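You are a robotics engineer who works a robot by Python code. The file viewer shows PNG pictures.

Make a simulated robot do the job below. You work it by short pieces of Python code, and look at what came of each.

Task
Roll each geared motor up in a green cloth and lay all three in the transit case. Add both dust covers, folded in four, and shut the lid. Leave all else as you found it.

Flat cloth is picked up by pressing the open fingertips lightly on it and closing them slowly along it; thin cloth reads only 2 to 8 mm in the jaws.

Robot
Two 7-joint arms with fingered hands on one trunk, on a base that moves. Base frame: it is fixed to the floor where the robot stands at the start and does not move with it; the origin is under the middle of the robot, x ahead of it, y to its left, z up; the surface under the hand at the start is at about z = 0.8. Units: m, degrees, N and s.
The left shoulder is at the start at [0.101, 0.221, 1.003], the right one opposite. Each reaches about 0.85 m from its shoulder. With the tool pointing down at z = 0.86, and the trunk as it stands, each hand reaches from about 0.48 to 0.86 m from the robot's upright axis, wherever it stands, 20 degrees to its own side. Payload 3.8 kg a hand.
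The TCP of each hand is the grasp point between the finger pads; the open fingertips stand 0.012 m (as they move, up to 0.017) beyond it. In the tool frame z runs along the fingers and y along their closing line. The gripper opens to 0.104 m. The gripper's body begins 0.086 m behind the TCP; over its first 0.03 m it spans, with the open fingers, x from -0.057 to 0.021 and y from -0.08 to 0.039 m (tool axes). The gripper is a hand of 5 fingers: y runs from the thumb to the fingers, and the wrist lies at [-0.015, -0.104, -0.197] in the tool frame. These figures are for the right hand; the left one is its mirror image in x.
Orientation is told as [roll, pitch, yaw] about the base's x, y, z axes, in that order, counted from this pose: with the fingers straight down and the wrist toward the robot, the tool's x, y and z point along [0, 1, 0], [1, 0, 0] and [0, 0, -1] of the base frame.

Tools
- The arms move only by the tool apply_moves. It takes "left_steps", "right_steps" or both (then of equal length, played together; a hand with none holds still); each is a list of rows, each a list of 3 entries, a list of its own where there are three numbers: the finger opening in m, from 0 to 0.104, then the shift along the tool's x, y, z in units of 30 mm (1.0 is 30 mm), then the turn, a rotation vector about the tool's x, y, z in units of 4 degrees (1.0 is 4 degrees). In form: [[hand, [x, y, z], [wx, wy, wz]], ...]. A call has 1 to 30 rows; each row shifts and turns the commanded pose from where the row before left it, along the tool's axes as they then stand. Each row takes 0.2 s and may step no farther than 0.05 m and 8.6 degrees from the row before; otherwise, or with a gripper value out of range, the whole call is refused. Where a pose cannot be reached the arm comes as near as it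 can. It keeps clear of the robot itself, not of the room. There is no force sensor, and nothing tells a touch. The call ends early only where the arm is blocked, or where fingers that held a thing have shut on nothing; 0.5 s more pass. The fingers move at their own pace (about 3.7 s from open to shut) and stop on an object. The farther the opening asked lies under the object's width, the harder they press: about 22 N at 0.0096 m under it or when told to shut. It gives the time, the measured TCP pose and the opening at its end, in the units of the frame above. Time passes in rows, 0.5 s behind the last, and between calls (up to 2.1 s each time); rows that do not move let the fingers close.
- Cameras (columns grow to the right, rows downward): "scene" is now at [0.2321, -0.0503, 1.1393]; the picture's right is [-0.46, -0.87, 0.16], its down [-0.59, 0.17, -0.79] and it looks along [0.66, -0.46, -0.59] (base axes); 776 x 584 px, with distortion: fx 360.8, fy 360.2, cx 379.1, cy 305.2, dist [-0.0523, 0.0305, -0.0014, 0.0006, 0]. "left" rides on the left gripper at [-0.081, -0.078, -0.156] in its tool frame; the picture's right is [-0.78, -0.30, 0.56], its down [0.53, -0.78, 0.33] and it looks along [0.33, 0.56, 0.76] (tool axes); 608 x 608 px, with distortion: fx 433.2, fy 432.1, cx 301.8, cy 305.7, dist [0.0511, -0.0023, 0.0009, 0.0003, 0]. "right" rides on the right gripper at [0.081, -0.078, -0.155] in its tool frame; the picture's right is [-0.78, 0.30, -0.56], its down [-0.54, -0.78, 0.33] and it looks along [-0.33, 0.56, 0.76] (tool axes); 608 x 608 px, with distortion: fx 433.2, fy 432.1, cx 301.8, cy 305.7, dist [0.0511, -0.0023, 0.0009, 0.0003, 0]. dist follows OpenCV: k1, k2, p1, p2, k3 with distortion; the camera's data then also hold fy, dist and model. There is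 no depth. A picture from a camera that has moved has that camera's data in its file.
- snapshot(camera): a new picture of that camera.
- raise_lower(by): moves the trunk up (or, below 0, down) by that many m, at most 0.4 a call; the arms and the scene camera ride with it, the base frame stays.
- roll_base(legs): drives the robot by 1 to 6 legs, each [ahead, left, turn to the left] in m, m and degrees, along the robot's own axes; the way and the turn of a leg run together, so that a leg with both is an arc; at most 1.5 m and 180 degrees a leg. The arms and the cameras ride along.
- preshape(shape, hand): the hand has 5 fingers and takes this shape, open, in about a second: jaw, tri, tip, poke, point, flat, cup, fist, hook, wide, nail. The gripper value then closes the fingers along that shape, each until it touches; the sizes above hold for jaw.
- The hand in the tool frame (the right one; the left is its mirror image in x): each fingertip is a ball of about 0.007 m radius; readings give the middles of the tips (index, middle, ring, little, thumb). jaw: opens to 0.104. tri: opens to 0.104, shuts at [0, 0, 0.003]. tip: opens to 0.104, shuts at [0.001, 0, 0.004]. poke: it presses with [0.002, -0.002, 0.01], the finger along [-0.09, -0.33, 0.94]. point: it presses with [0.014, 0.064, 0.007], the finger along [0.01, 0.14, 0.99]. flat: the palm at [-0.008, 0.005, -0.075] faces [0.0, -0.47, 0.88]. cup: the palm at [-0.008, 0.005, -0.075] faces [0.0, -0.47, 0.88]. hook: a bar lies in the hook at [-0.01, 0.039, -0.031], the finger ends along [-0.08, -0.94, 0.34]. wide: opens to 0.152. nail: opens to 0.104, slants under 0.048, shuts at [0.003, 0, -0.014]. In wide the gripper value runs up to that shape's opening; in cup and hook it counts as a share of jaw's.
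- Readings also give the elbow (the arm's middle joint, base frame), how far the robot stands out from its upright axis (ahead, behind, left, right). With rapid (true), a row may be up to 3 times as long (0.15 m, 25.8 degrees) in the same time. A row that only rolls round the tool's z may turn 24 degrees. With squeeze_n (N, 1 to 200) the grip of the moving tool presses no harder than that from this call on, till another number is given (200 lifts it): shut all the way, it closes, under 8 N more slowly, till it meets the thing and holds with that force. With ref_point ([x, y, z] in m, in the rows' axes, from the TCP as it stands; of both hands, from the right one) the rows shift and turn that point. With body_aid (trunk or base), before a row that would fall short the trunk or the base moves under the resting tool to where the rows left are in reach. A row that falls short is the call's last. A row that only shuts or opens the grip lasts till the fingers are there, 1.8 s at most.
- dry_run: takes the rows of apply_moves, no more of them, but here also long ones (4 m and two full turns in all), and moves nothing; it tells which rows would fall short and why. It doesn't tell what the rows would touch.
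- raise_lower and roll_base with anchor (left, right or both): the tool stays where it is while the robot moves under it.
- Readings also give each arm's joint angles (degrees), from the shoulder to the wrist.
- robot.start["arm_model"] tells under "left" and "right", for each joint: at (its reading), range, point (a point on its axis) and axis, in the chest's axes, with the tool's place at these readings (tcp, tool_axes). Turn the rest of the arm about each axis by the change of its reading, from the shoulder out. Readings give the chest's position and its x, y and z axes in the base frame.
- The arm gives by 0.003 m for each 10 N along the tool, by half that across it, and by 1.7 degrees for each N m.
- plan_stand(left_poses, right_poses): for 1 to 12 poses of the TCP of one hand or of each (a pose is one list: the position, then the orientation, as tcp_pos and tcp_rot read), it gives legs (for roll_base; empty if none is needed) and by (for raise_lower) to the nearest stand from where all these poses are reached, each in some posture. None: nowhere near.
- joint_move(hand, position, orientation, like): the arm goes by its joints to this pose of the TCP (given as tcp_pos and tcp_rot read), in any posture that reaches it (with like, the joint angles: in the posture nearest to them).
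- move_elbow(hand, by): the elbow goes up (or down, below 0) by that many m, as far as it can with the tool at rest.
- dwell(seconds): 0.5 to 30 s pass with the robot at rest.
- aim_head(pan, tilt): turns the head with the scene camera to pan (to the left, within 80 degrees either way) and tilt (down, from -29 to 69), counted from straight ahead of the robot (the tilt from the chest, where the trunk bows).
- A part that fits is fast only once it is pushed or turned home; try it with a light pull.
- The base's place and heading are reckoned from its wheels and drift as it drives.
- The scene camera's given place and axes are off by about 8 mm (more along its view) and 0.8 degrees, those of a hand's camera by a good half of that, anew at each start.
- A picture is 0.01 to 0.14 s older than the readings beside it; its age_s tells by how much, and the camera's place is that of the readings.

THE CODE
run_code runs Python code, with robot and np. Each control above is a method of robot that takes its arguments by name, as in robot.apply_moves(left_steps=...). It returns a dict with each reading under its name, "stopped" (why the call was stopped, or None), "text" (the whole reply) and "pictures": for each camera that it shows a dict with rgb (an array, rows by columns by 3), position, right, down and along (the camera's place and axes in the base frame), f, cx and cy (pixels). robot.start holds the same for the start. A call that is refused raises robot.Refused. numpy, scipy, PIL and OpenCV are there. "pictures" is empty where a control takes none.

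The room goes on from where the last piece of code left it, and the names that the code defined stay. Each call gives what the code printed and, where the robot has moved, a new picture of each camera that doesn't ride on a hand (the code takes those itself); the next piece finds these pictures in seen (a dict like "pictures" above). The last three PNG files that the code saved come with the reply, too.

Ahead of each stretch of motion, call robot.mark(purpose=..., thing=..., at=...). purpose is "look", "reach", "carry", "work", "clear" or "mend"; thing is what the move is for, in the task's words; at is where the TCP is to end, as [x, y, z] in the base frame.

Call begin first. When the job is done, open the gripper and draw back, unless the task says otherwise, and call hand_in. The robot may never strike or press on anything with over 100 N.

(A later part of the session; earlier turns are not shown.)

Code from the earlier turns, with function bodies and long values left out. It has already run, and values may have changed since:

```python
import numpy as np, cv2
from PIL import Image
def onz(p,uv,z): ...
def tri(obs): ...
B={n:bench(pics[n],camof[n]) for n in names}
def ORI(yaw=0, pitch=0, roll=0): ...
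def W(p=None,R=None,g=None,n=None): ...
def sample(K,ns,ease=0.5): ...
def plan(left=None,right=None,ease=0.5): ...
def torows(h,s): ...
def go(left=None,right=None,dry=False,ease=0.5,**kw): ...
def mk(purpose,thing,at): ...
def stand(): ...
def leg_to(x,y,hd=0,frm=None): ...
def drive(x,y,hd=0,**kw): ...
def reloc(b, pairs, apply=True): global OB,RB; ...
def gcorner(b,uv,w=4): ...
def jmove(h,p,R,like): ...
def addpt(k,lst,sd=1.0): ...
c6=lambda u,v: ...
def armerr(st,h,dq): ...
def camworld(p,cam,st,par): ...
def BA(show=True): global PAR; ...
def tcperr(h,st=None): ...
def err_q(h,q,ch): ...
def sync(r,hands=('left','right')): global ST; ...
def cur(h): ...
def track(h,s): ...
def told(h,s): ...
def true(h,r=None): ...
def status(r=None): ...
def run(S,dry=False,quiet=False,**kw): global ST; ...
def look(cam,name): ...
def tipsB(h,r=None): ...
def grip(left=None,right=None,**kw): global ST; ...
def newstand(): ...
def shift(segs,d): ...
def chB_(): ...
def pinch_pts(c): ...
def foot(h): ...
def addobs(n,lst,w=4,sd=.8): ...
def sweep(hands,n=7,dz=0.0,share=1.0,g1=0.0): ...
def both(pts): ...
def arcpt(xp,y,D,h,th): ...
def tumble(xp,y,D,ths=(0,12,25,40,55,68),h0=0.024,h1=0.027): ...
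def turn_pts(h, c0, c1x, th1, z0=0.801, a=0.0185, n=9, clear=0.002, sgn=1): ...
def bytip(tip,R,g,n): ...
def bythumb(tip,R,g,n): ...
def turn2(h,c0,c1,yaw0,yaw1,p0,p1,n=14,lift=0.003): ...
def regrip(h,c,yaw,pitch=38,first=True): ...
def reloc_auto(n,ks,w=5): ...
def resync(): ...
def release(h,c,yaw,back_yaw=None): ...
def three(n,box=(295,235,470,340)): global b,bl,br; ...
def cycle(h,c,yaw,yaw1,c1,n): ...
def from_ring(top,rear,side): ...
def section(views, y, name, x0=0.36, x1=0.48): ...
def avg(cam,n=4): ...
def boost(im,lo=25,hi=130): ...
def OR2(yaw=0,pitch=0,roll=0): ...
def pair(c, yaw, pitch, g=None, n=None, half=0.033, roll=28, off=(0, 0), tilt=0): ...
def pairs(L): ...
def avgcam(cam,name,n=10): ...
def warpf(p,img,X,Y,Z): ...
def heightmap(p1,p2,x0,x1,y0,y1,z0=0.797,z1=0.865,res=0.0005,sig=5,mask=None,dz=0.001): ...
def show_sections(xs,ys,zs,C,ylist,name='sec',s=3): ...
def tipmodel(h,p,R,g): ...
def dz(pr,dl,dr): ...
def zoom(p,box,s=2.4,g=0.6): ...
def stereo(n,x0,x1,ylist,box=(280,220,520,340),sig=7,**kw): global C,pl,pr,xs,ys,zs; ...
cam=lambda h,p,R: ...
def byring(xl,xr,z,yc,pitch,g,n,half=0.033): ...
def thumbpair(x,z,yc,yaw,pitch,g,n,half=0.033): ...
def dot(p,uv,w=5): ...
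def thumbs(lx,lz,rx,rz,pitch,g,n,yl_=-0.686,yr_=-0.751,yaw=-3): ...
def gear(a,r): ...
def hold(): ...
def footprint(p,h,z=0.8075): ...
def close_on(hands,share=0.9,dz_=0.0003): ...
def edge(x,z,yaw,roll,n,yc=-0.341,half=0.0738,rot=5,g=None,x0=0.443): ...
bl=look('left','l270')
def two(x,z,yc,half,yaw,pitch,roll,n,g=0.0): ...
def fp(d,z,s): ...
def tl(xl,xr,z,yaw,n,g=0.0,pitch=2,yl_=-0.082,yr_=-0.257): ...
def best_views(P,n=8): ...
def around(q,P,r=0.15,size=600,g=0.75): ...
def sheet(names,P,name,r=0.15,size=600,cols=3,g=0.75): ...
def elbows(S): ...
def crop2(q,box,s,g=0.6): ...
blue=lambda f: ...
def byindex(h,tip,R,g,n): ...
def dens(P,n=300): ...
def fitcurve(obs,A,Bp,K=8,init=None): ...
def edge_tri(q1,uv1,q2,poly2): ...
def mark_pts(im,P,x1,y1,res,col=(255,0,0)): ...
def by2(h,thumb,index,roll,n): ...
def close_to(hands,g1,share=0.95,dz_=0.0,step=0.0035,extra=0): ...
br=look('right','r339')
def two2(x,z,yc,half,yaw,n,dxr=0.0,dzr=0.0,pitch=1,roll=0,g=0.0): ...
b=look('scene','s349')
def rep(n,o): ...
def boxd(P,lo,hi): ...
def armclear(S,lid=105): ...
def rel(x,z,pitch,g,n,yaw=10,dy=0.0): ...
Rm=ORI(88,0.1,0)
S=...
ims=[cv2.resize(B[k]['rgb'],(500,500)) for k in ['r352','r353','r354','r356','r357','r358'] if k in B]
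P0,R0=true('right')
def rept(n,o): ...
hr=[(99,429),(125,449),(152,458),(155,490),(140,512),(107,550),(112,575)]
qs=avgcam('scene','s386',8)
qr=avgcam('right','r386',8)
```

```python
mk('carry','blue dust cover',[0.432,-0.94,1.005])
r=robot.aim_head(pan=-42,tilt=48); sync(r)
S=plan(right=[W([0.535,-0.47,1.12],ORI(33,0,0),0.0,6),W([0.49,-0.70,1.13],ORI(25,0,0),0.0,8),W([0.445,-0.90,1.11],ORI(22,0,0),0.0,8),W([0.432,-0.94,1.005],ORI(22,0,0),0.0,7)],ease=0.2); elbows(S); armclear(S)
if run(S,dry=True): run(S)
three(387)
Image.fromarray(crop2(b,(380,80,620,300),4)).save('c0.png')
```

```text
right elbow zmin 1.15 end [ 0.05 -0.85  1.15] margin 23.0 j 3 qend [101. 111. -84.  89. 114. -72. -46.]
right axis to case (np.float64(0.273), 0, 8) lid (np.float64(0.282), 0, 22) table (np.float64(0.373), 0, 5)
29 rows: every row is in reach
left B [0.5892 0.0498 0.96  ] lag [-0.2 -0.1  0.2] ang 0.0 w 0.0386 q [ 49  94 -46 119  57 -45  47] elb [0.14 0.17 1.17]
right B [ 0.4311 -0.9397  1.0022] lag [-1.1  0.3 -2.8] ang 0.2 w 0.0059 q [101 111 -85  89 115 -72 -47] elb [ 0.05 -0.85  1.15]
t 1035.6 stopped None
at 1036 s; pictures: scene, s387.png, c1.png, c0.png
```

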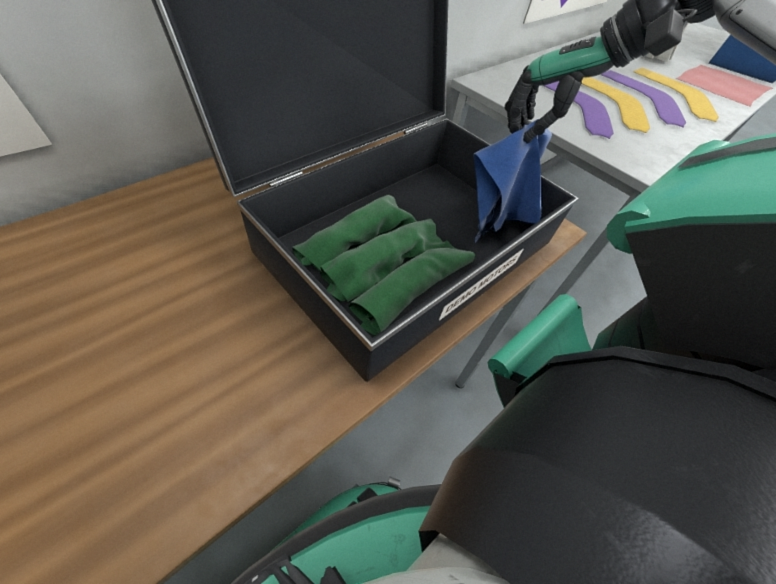

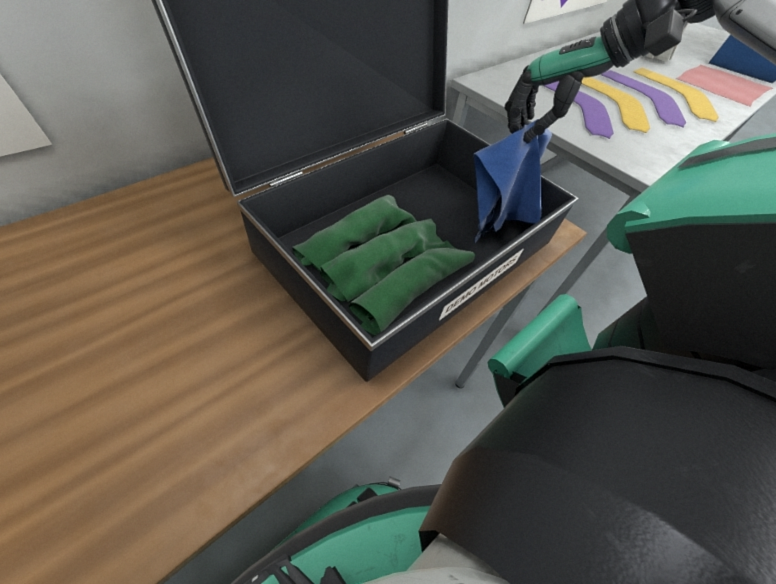

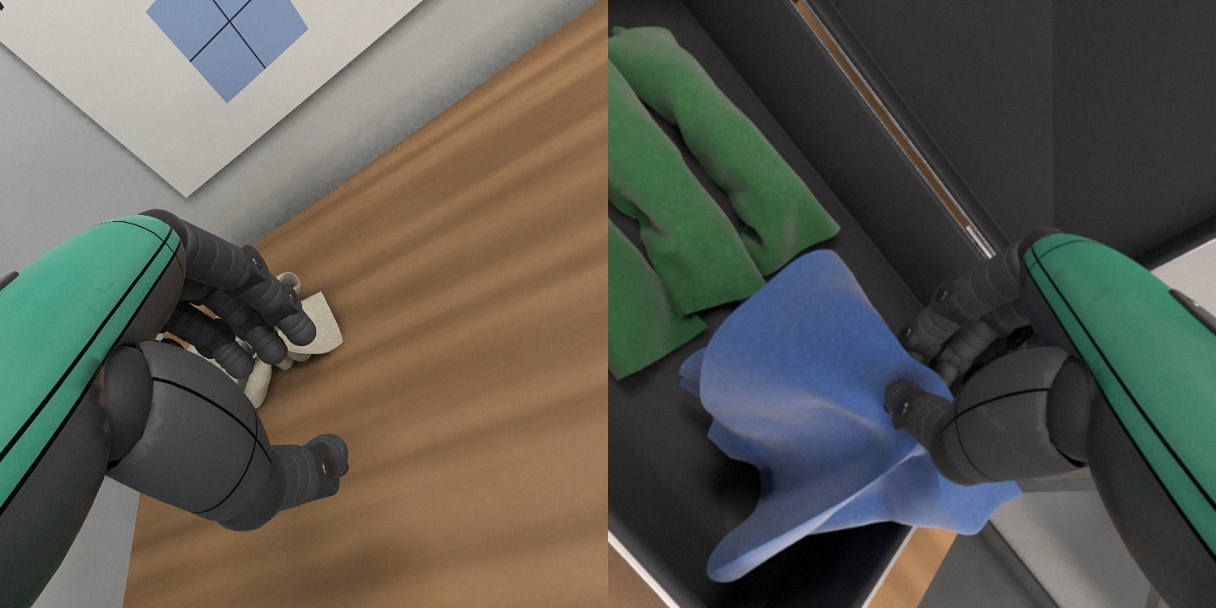

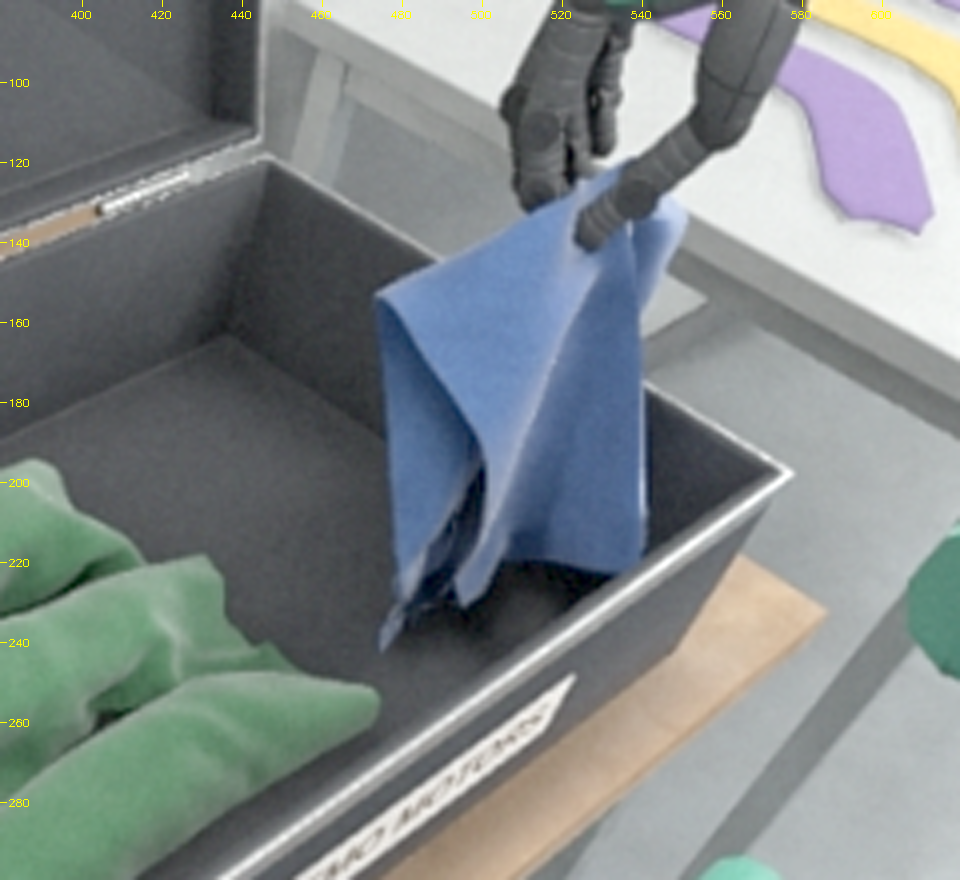

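```python
S=plan(right=[W([0.402,-0.936,1.003],ORI(22,0,0),0.0,4),W([0.383,-0.922,1.0],ORI(12,0,0),0.0,5),W([0.376,-0.915,0.997],ORI(2,0,0),0.0,4)],ease=0.3); elbows(S); armclear(S)
if run(S,dry=True): run(S)
three(388)
Image.fromarray(np.hstack([crop2(b,(430,110,620,300),4),crop2(br,(40,230,440,608),2.02)[:760]])).save('c0.png')
```

```text
right elbow zmin 1.15 end [-0.03 -0.81  1.15] margin 19.0 j 1 qend [ 98. 128. -84. 111. 105. -62. -21.]
right axis to case (np.float64(0.292), 0, 21) lid (np.float64(0.391), 0, 23) table (np.float64(0.389), 0, 19)
13 rows: every row is in reach
left B [0.5891 0.0499 0.96  ] lag [-0.3 -0.   0.2] ang 0.0 w 0.0386 q [ 49  94 -46 120  57 -45  47] elb [0.14 0.17 1.17]
right B [ 0.3758 -0.9147  0.9946] lag [-0.3  0.4 -2.5] ang 0.0 w 0.0059 q [ 98 128 -84 110 105 -61 -23] elb [-0.03 -0.81  1.16]
t 1039.0 stopped None
at 1039 s; pictures: scene, s388.png, c1.png, c0.png
```

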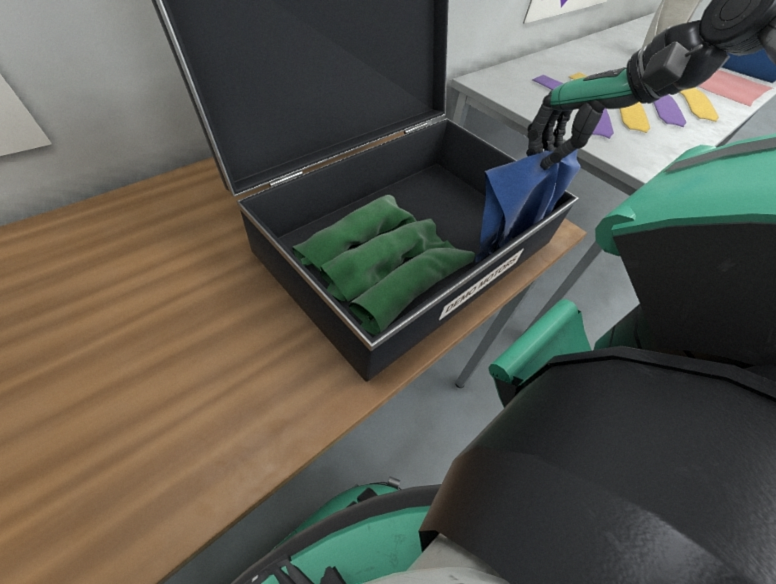

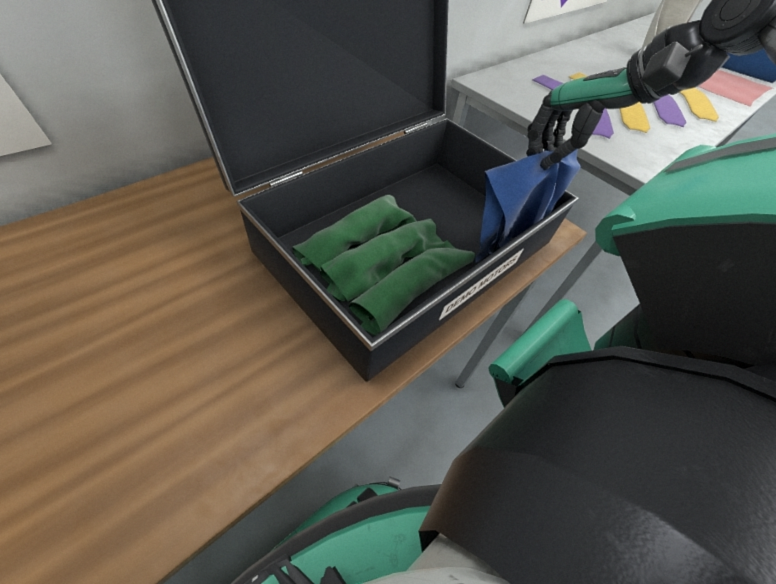

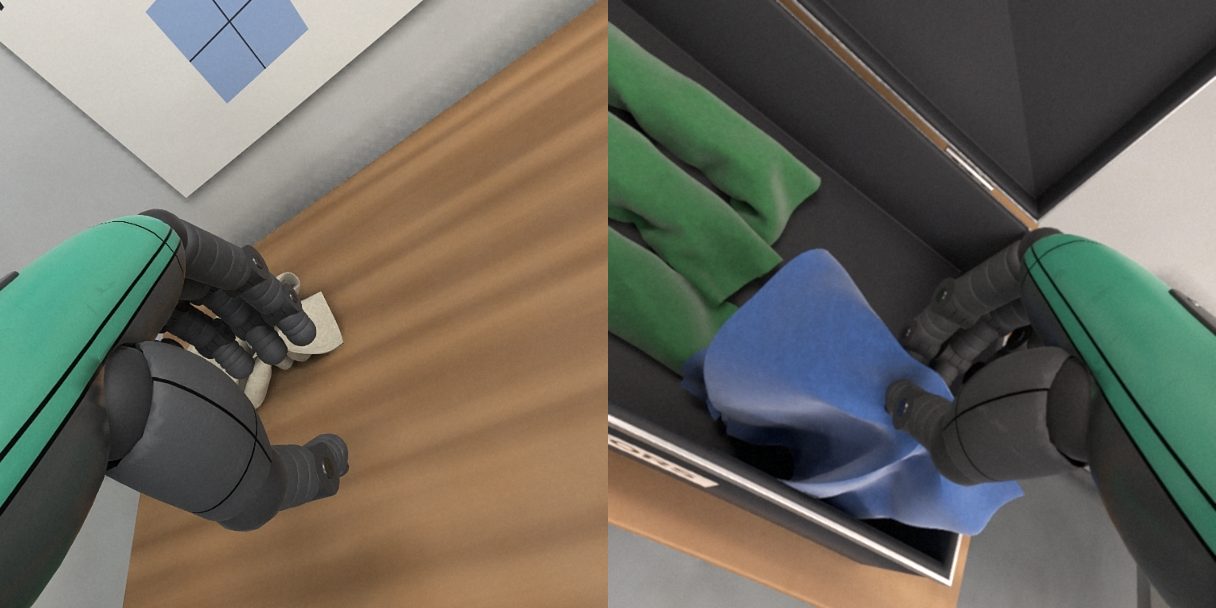

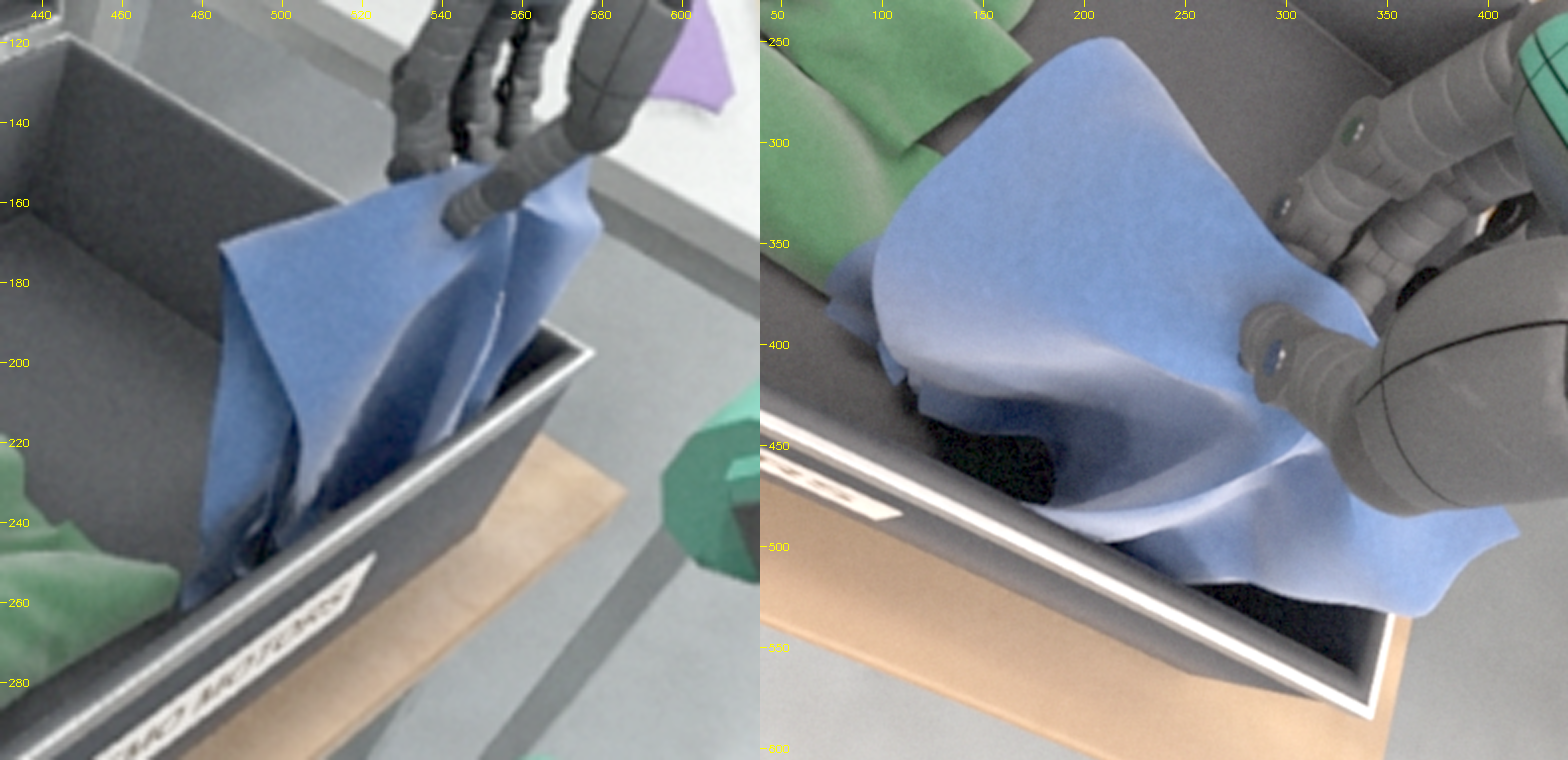

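```python
S=plan(right=[W([0.366,-0.905,1.006],ORI(4,0,0),0.0,3),W([0.363,-0.86,1.012],ORI(4,0,0),0.0,6)],ease=0.3); elbows(S); armclear(S)
if run(S,dry=True): run(S)
three(389)
Image.fromarray(np.hstack([crop2(b,(430,110,620,300),4),crop2(br,(40,230,440,608),2.02)[:760]])).save('c0.png')
```

```text
right elbow zmin 1.15 end [-0.05 -0.8   1.15] margin 14.0 j 1 qend [ 99. 133. -81. 123. 104. -64. -16.]
right axis to case (np.float64(0.298), 0, 23) lid (np.float64(0.454), 0, 23) table (np.float64(0.391), 0, 0)
9 rows: every row is in reach
left B [0.5892 0.0498 0.9599] lag [-0.2 -0.1  0.1] ang 0.0 w 0.0386 q [ 49  94 -46 120  57 -45  47] elb [0.14 0.17 1.17]
right B [ 0.3629 -0.8597  1.0094] lag [-0.2  0.2 -2.6] ang 0.2 w 0.0059 q [ 98 134 -81 122 105 -62 -17] elb [-0.05 -0.79  1.16]
t 1041.3 stopped None
at 1042 s; pictures: scene, s389.png, c1.png, c0.png
```

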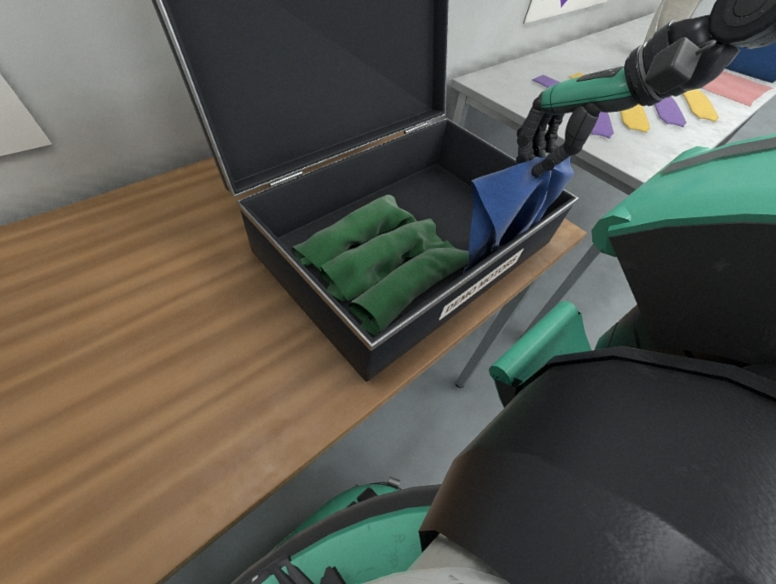

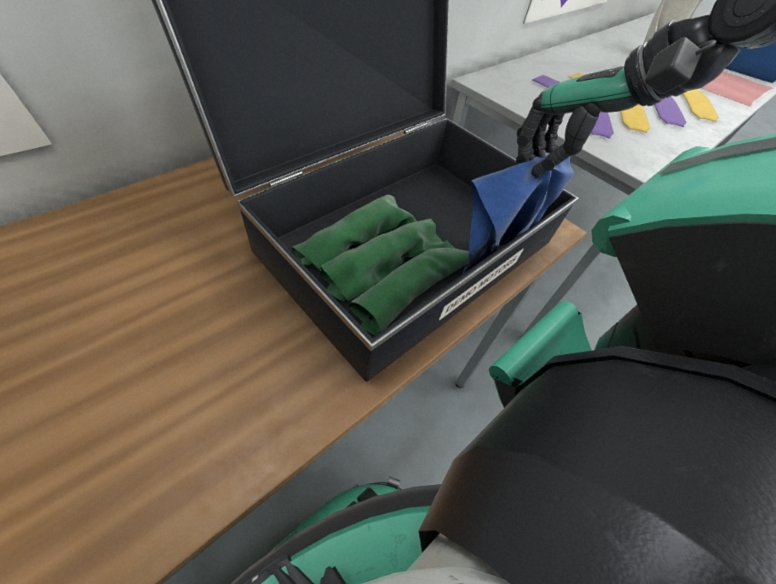

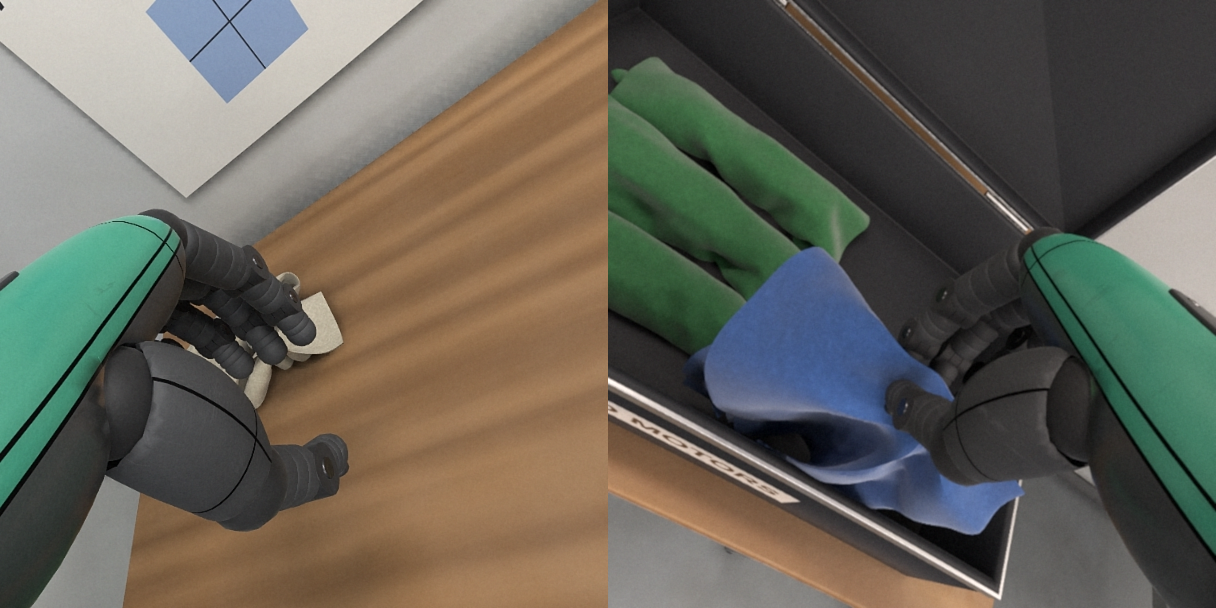

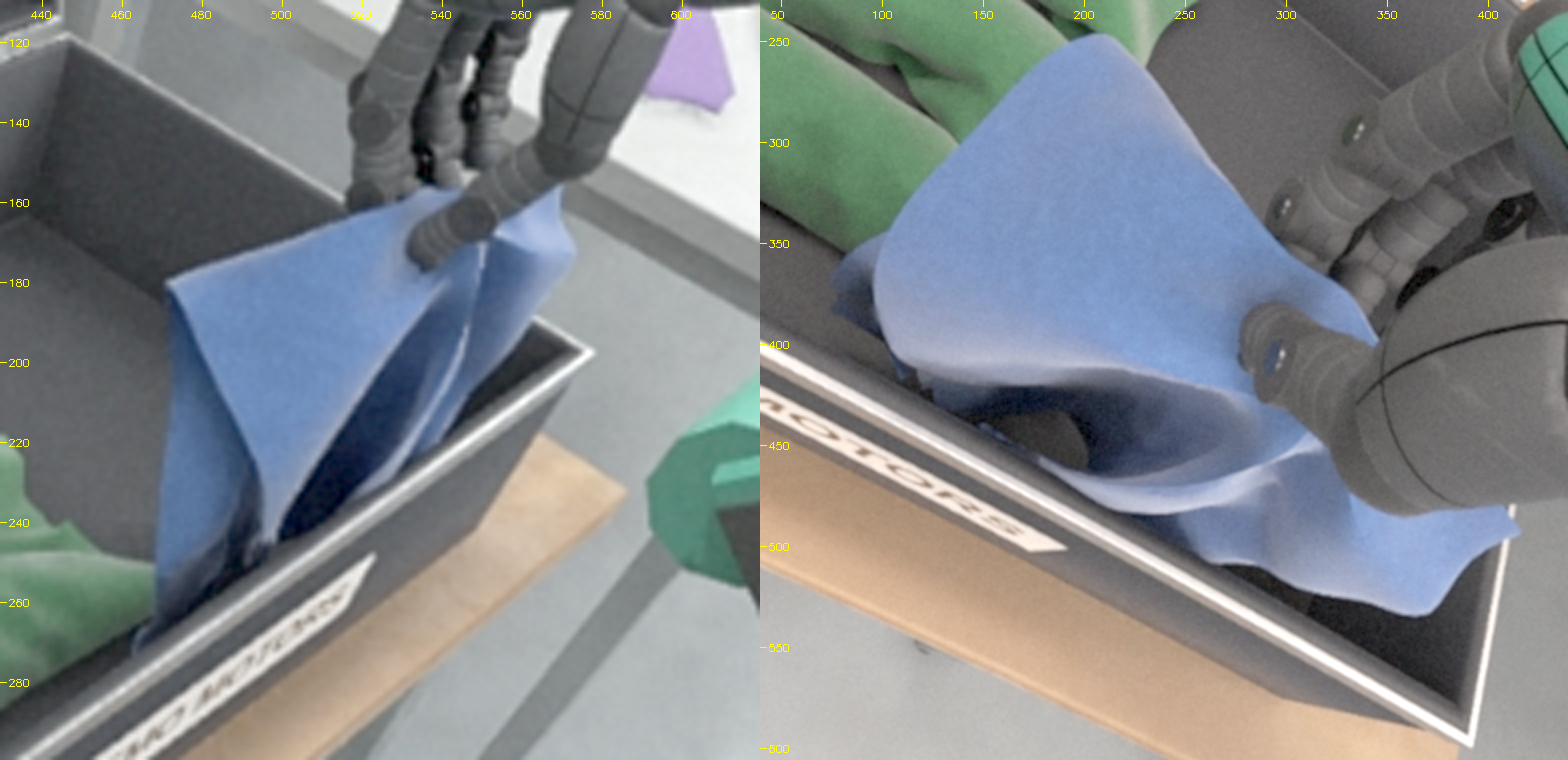

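```python
mk('mend','blue dust cover',[0.425,-0.935,1.005])
S=plan(right=[W([0.405,-0.885,1.02],ORI(18,0,0),0.0,4),W([0.43,-0.935,1.005],ORI(45,0,0),0.0,6)],ease=0.3); elbows(S); armclear(S)
if run(S,dry=True): run(S)
three(390)
Image.fromarray(np.hstack([crop2(b,(430,90,620,280),4),crop2(br,(40,230,440,608),2.02)[:760]])).save('c0.png')
```

```text
right elbow zmin 1.15 end [ 0.09 -0.85  1.15] margin 16.0 j 1 qend [101. 104. -84.  78. 122. -86. -69.]
right axis to case (np.float64(0.287), 9, 20) lid (np.float64(0.361), 9, 23) table (np.float64(0.384), 9, 18)
10 rows: every row is in reach
left B [0.5894 0.0498 0.9599] lag [ 0.  -0.1  0.1] ang 0.0 w 0.0386 q [ 49  94 -46 119  57 -45  47] elb [0.14 0.17 1.17]
right B [ 0.43   -0.9343  1.0021] lag [-0.1  0.7 -2.9] ang 0.2 w 0.0059 q [101 104 -85  78 122 -85 -70] elb [ 0.09 -0.85  1.15]
t 1044.0 stopped None
at 1045 s; pictures: scene, s390.png, c1.png, c0.png
```

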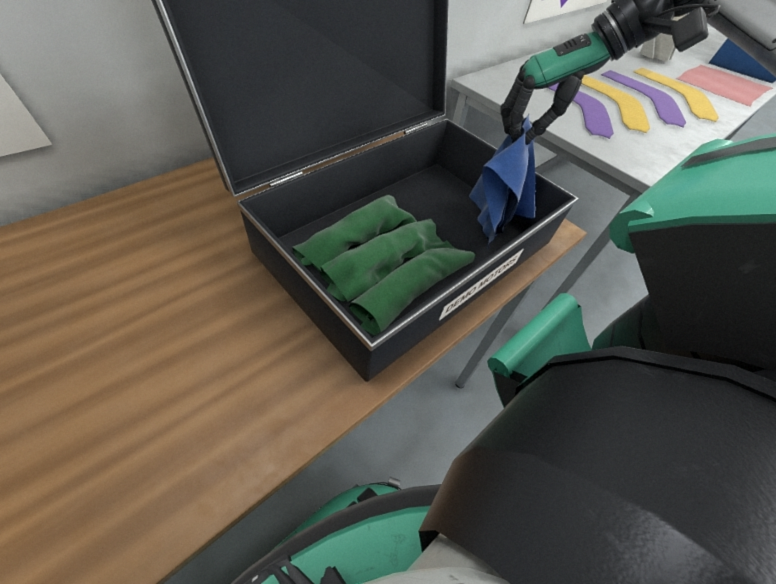

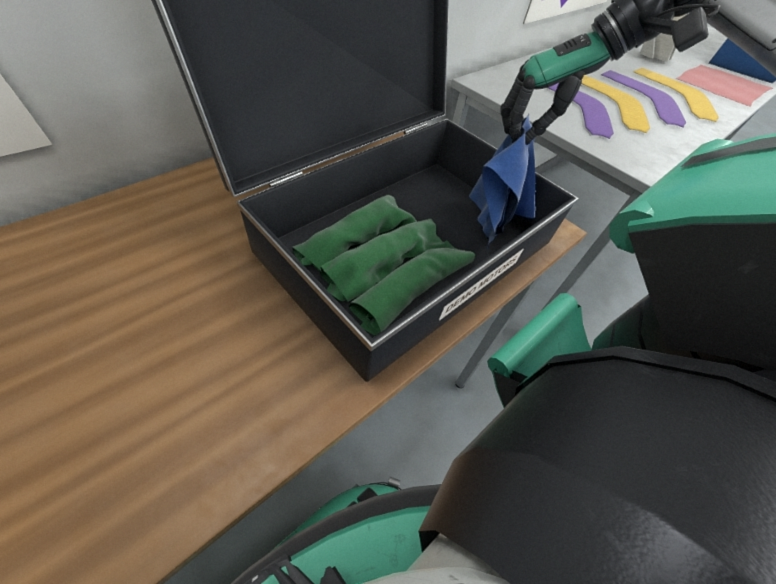

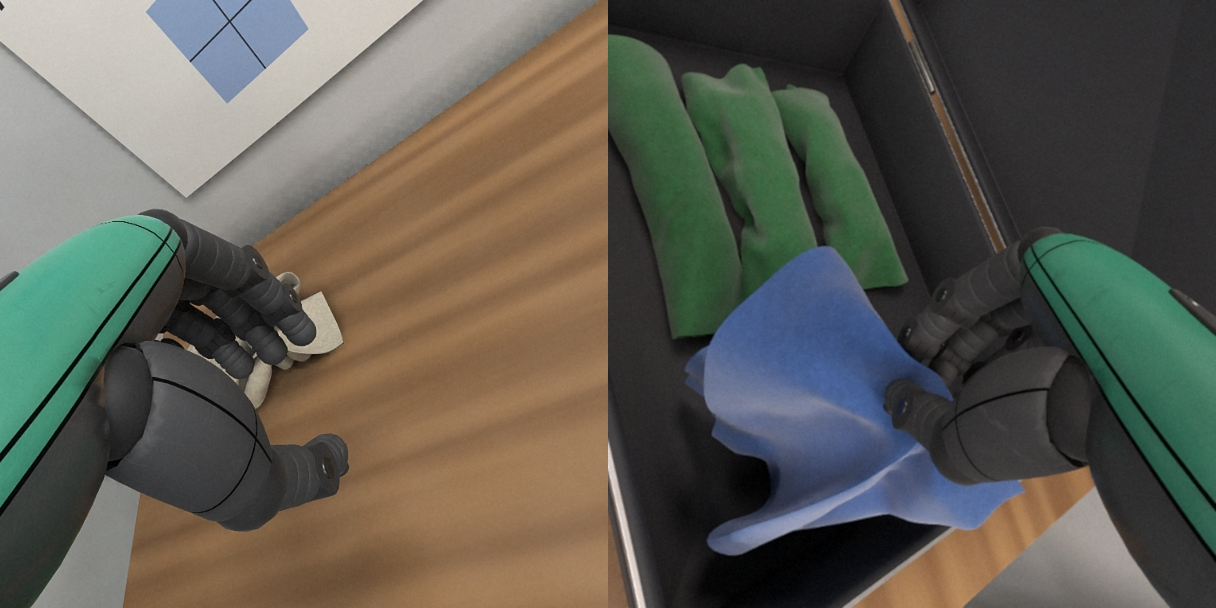

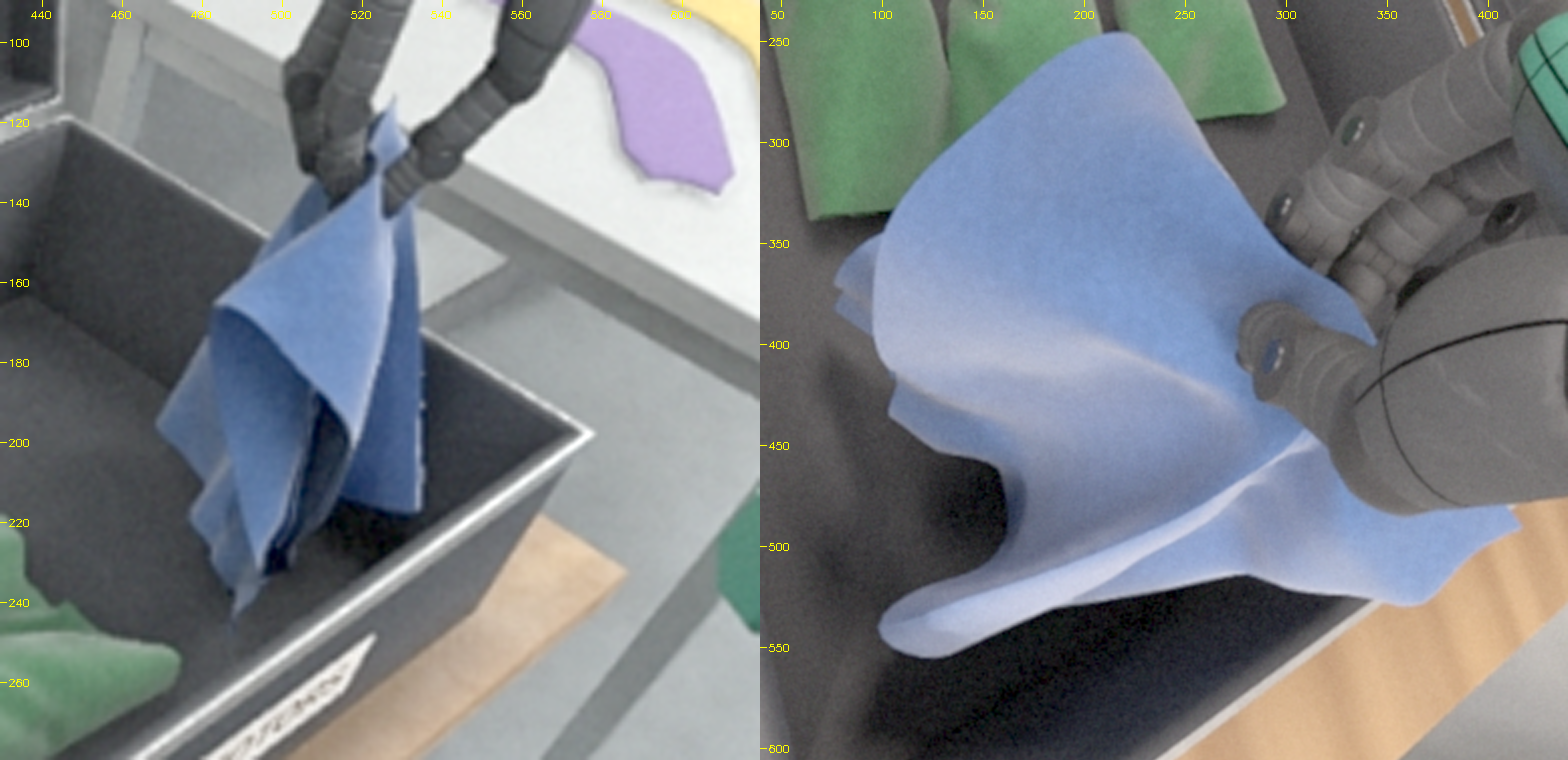

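```python
Image.fromarray(np.hstack([crop2(B['s353'],(540,0,776,220),2.5),crop2(B['s354'],(190,10,370,230),2.5),crop2(B['s356'],(440,70,620,290),2.5)])).save('c0.png')
P0,R0=true('right')
rept('top left',[(b,(483,165)),(br,(220,246))])
rept('fin tip',[(b,(535,217)),(br,(103,545))])
rept('far corner',[(b,(488,245)),(br,(78,380))])
print(onz(b,(469,196),0.865),onz(b,(477,219),0.84))
```

```text
top left [ 0.4355 -0.8496  0.9773] tool [0.056 0.064 0.025] 5.2
fin tip [ 0.3669 -0.9715  0.8685] tool [ 0.018 -0.071  0.134] 0.2
far corner [ 0.3846 -0.8735  0.8371] tool [0.075 0.011 0.165] 3.9
[ 0.48086177 -0.91750318  0.865     ] [ 0.44338555 -0.9084231   0.84      ]
at 1045 s; pictures: c0.png
```

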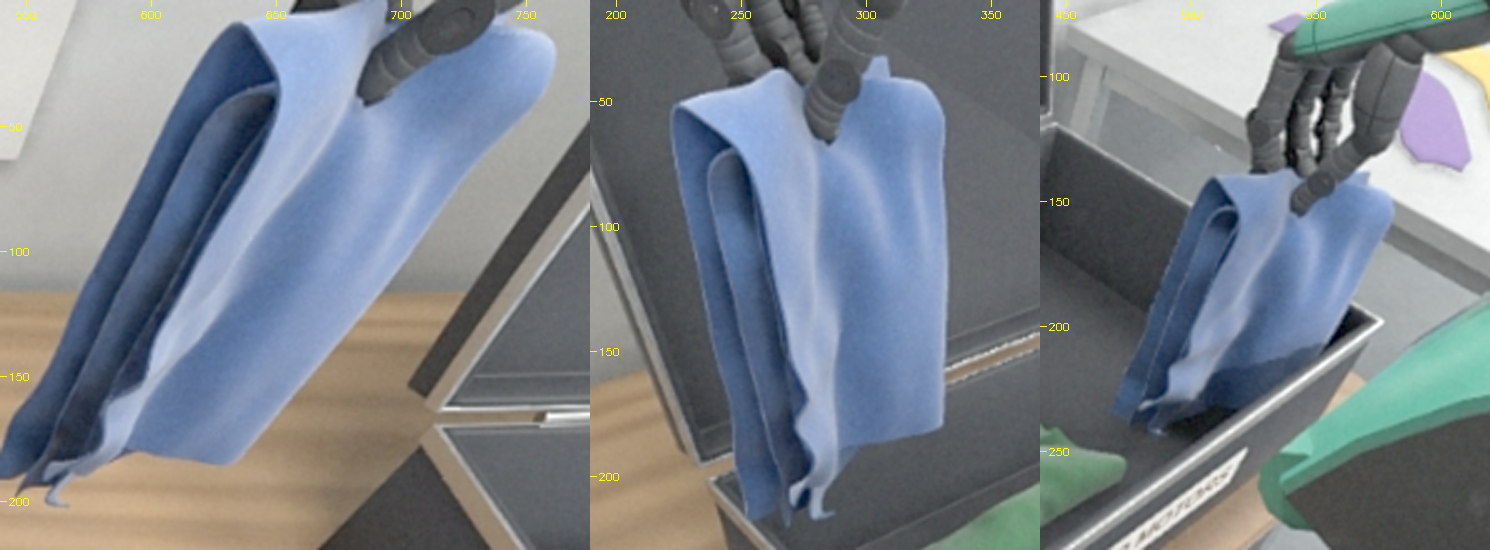

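```python
mk('mend','blue dust cover',[0.555,-0.42,1.15])
L=[(W([0.585,0.03,0.965],ORI(5,10,-5),0.036,6),W([0.44,-0.91,1.11],ORI(40,0,0),0.0,6)),
   (W([0.565,-0.11,0.99],ORI(2,5,-35),0.03,8),W([0.495,-0.68,1.15],ORI(33,0,0),0.0,8)),
   (W([0.545,-0.27,1.01],ORI(0,0,-64),0.025,9),W([0.555,-0.42,1.15],ORI(28,0,0),0.0,9))]
S=plan(**pairs(L),ease=0.2); elbows(S); armclear(S)
if run(S,dry=True): run(S)
r=robot.aim_head(pan=0,tilt=48); sync(r)
three(391)
Image.fromarray(np.hstack([crop2(b,(350,20,550,260),3.5),crop2(bl,(230,100,608,520),2)])).save('c0.png')
```

```text
left elbow zmin 1.08 end [0.21 0.15 1.08] margin 15.0 j 3 qend [ 46.  72. -49. 128.  72. -23.  75.]
right elbow zmin 1.15 end [ 0.34 -0.75  1.22] margin 19.0 j 5 qend [112.  46. -72. 111.  86. -83.  38.]
left axis to case (np.float64(0.494), 22, 23) lid (np.float64(0.529), 22, 23) table (np.float64(0.279), 22, 16)
right axis to case (np.float64(0.293), 0, 19) lid (np.float64(0.31), 20, 23) table (np.float64(0.385), 17, 5)
23 rows: every row is in reach
left B [ 0.545  -0.2698  1.01  ] lag [-0.1  0.1  0.1] ang 0.3 w 0.0248 q [ 48  72 -50 128  74 -22  74] elb [0.21 0.15 1.08]
right B [ 0.5543 -0.4204  1.1486] lag [-0.7 -0.4 -1.4] ang 0.4 w 0.0059 q [112  47 -73 110  87 -82  37] elb [ 0.34 -0.76  1.22]
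t 1050.2 stopped None
at 1052 s; pictures: scene, s391.png, c1.png, c0.png
```

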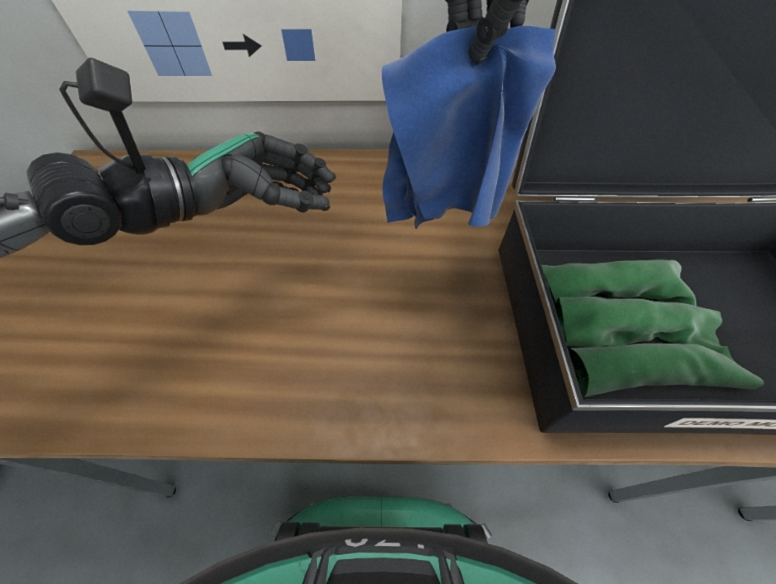

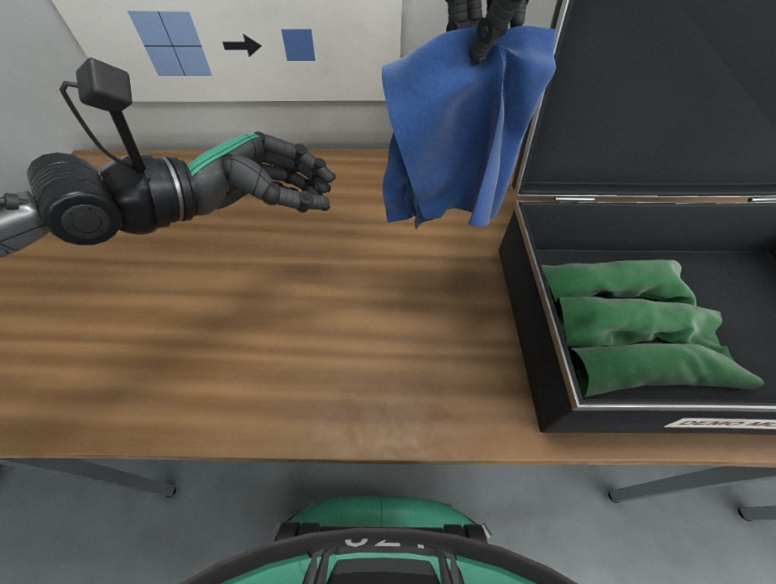

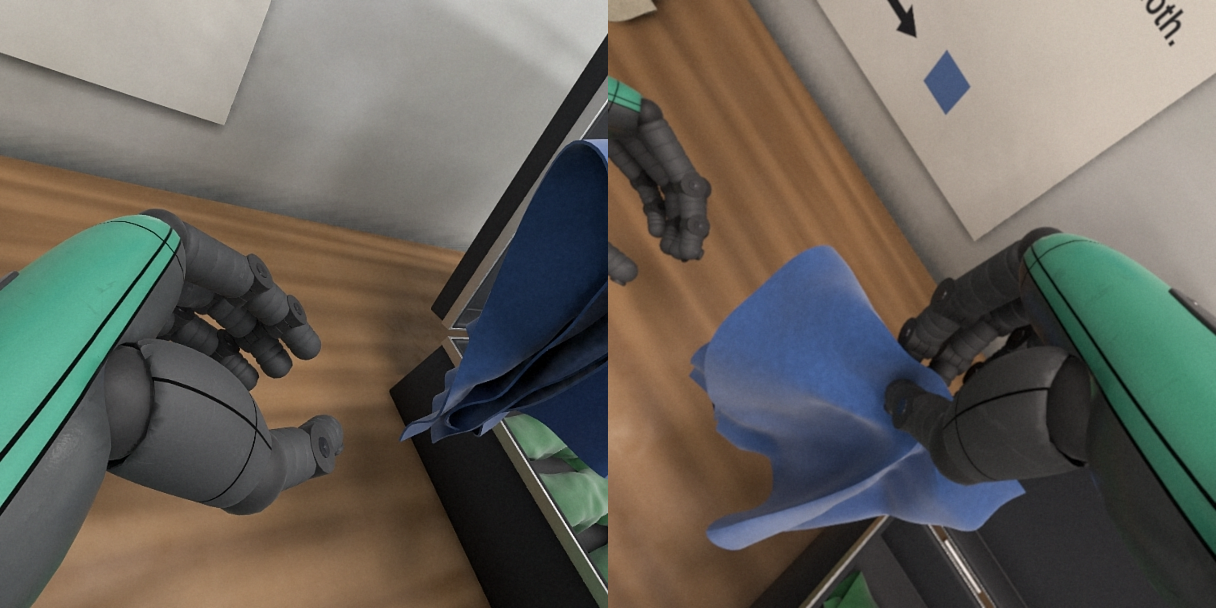

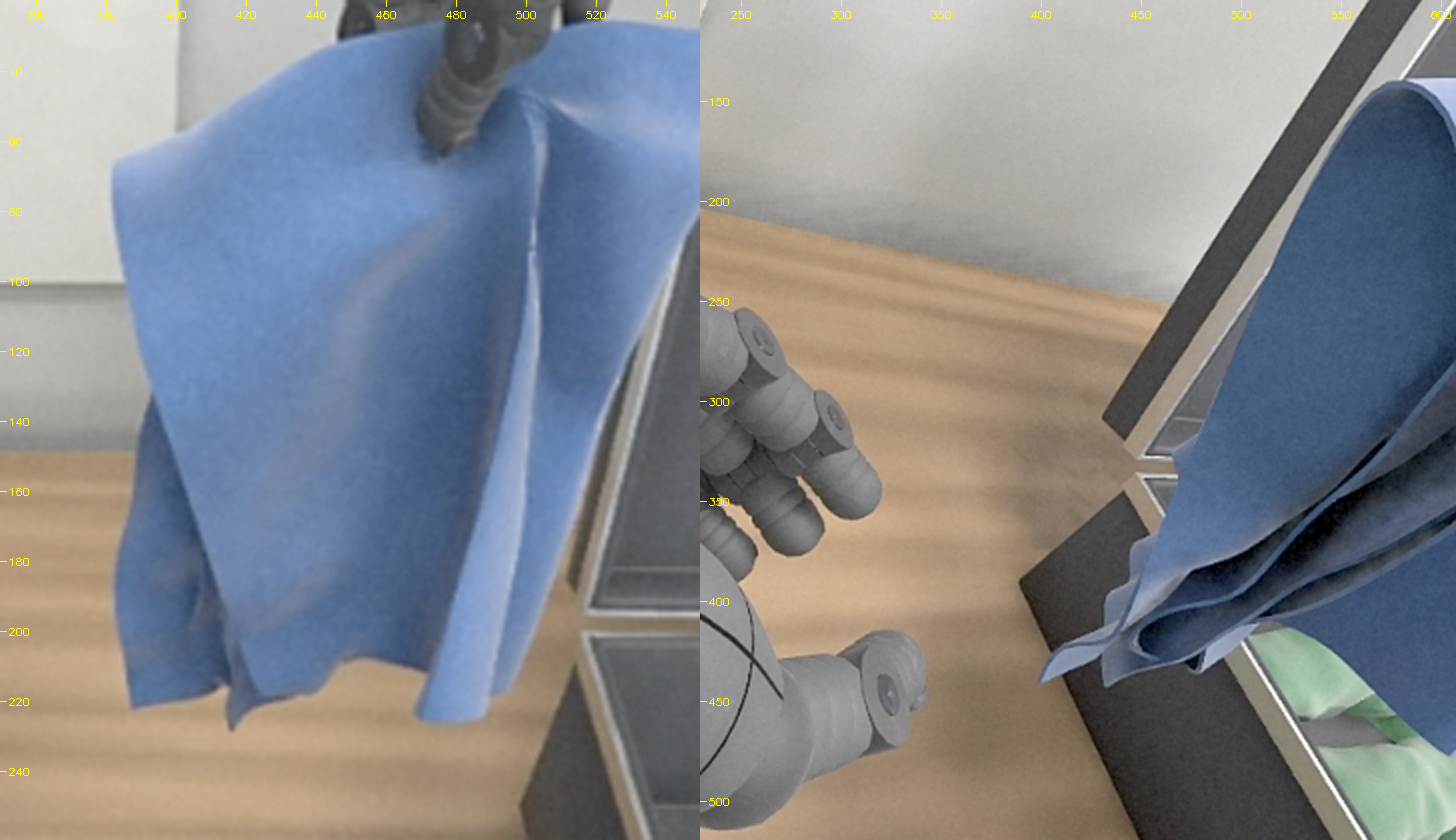

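```python
robot.dwell(seconds=1.0)
three(392)
Image.fromarray(np.hstack([crop2(b,(370,150,450,240),8),crop2(bl,(385,350,505,460),720/110)[:720]])).save('c0.png')
P0=true('right')[0]
rep('corner',[(b,(387,222)),(bl,(400,441))])
```

```text
corner [ 0.5311 -0.346   0.974 ] [[np.float64(-0.1), np.float64(0.1)], [np.float64(0.1), np.float64(-0.3)]] dist from pinch 0.192 in L [400. 441.] in R [ 82. 374.] in S [387. 222.]
at 1053 s; pictures: scene, s392.png, c1.png, c0.png
```

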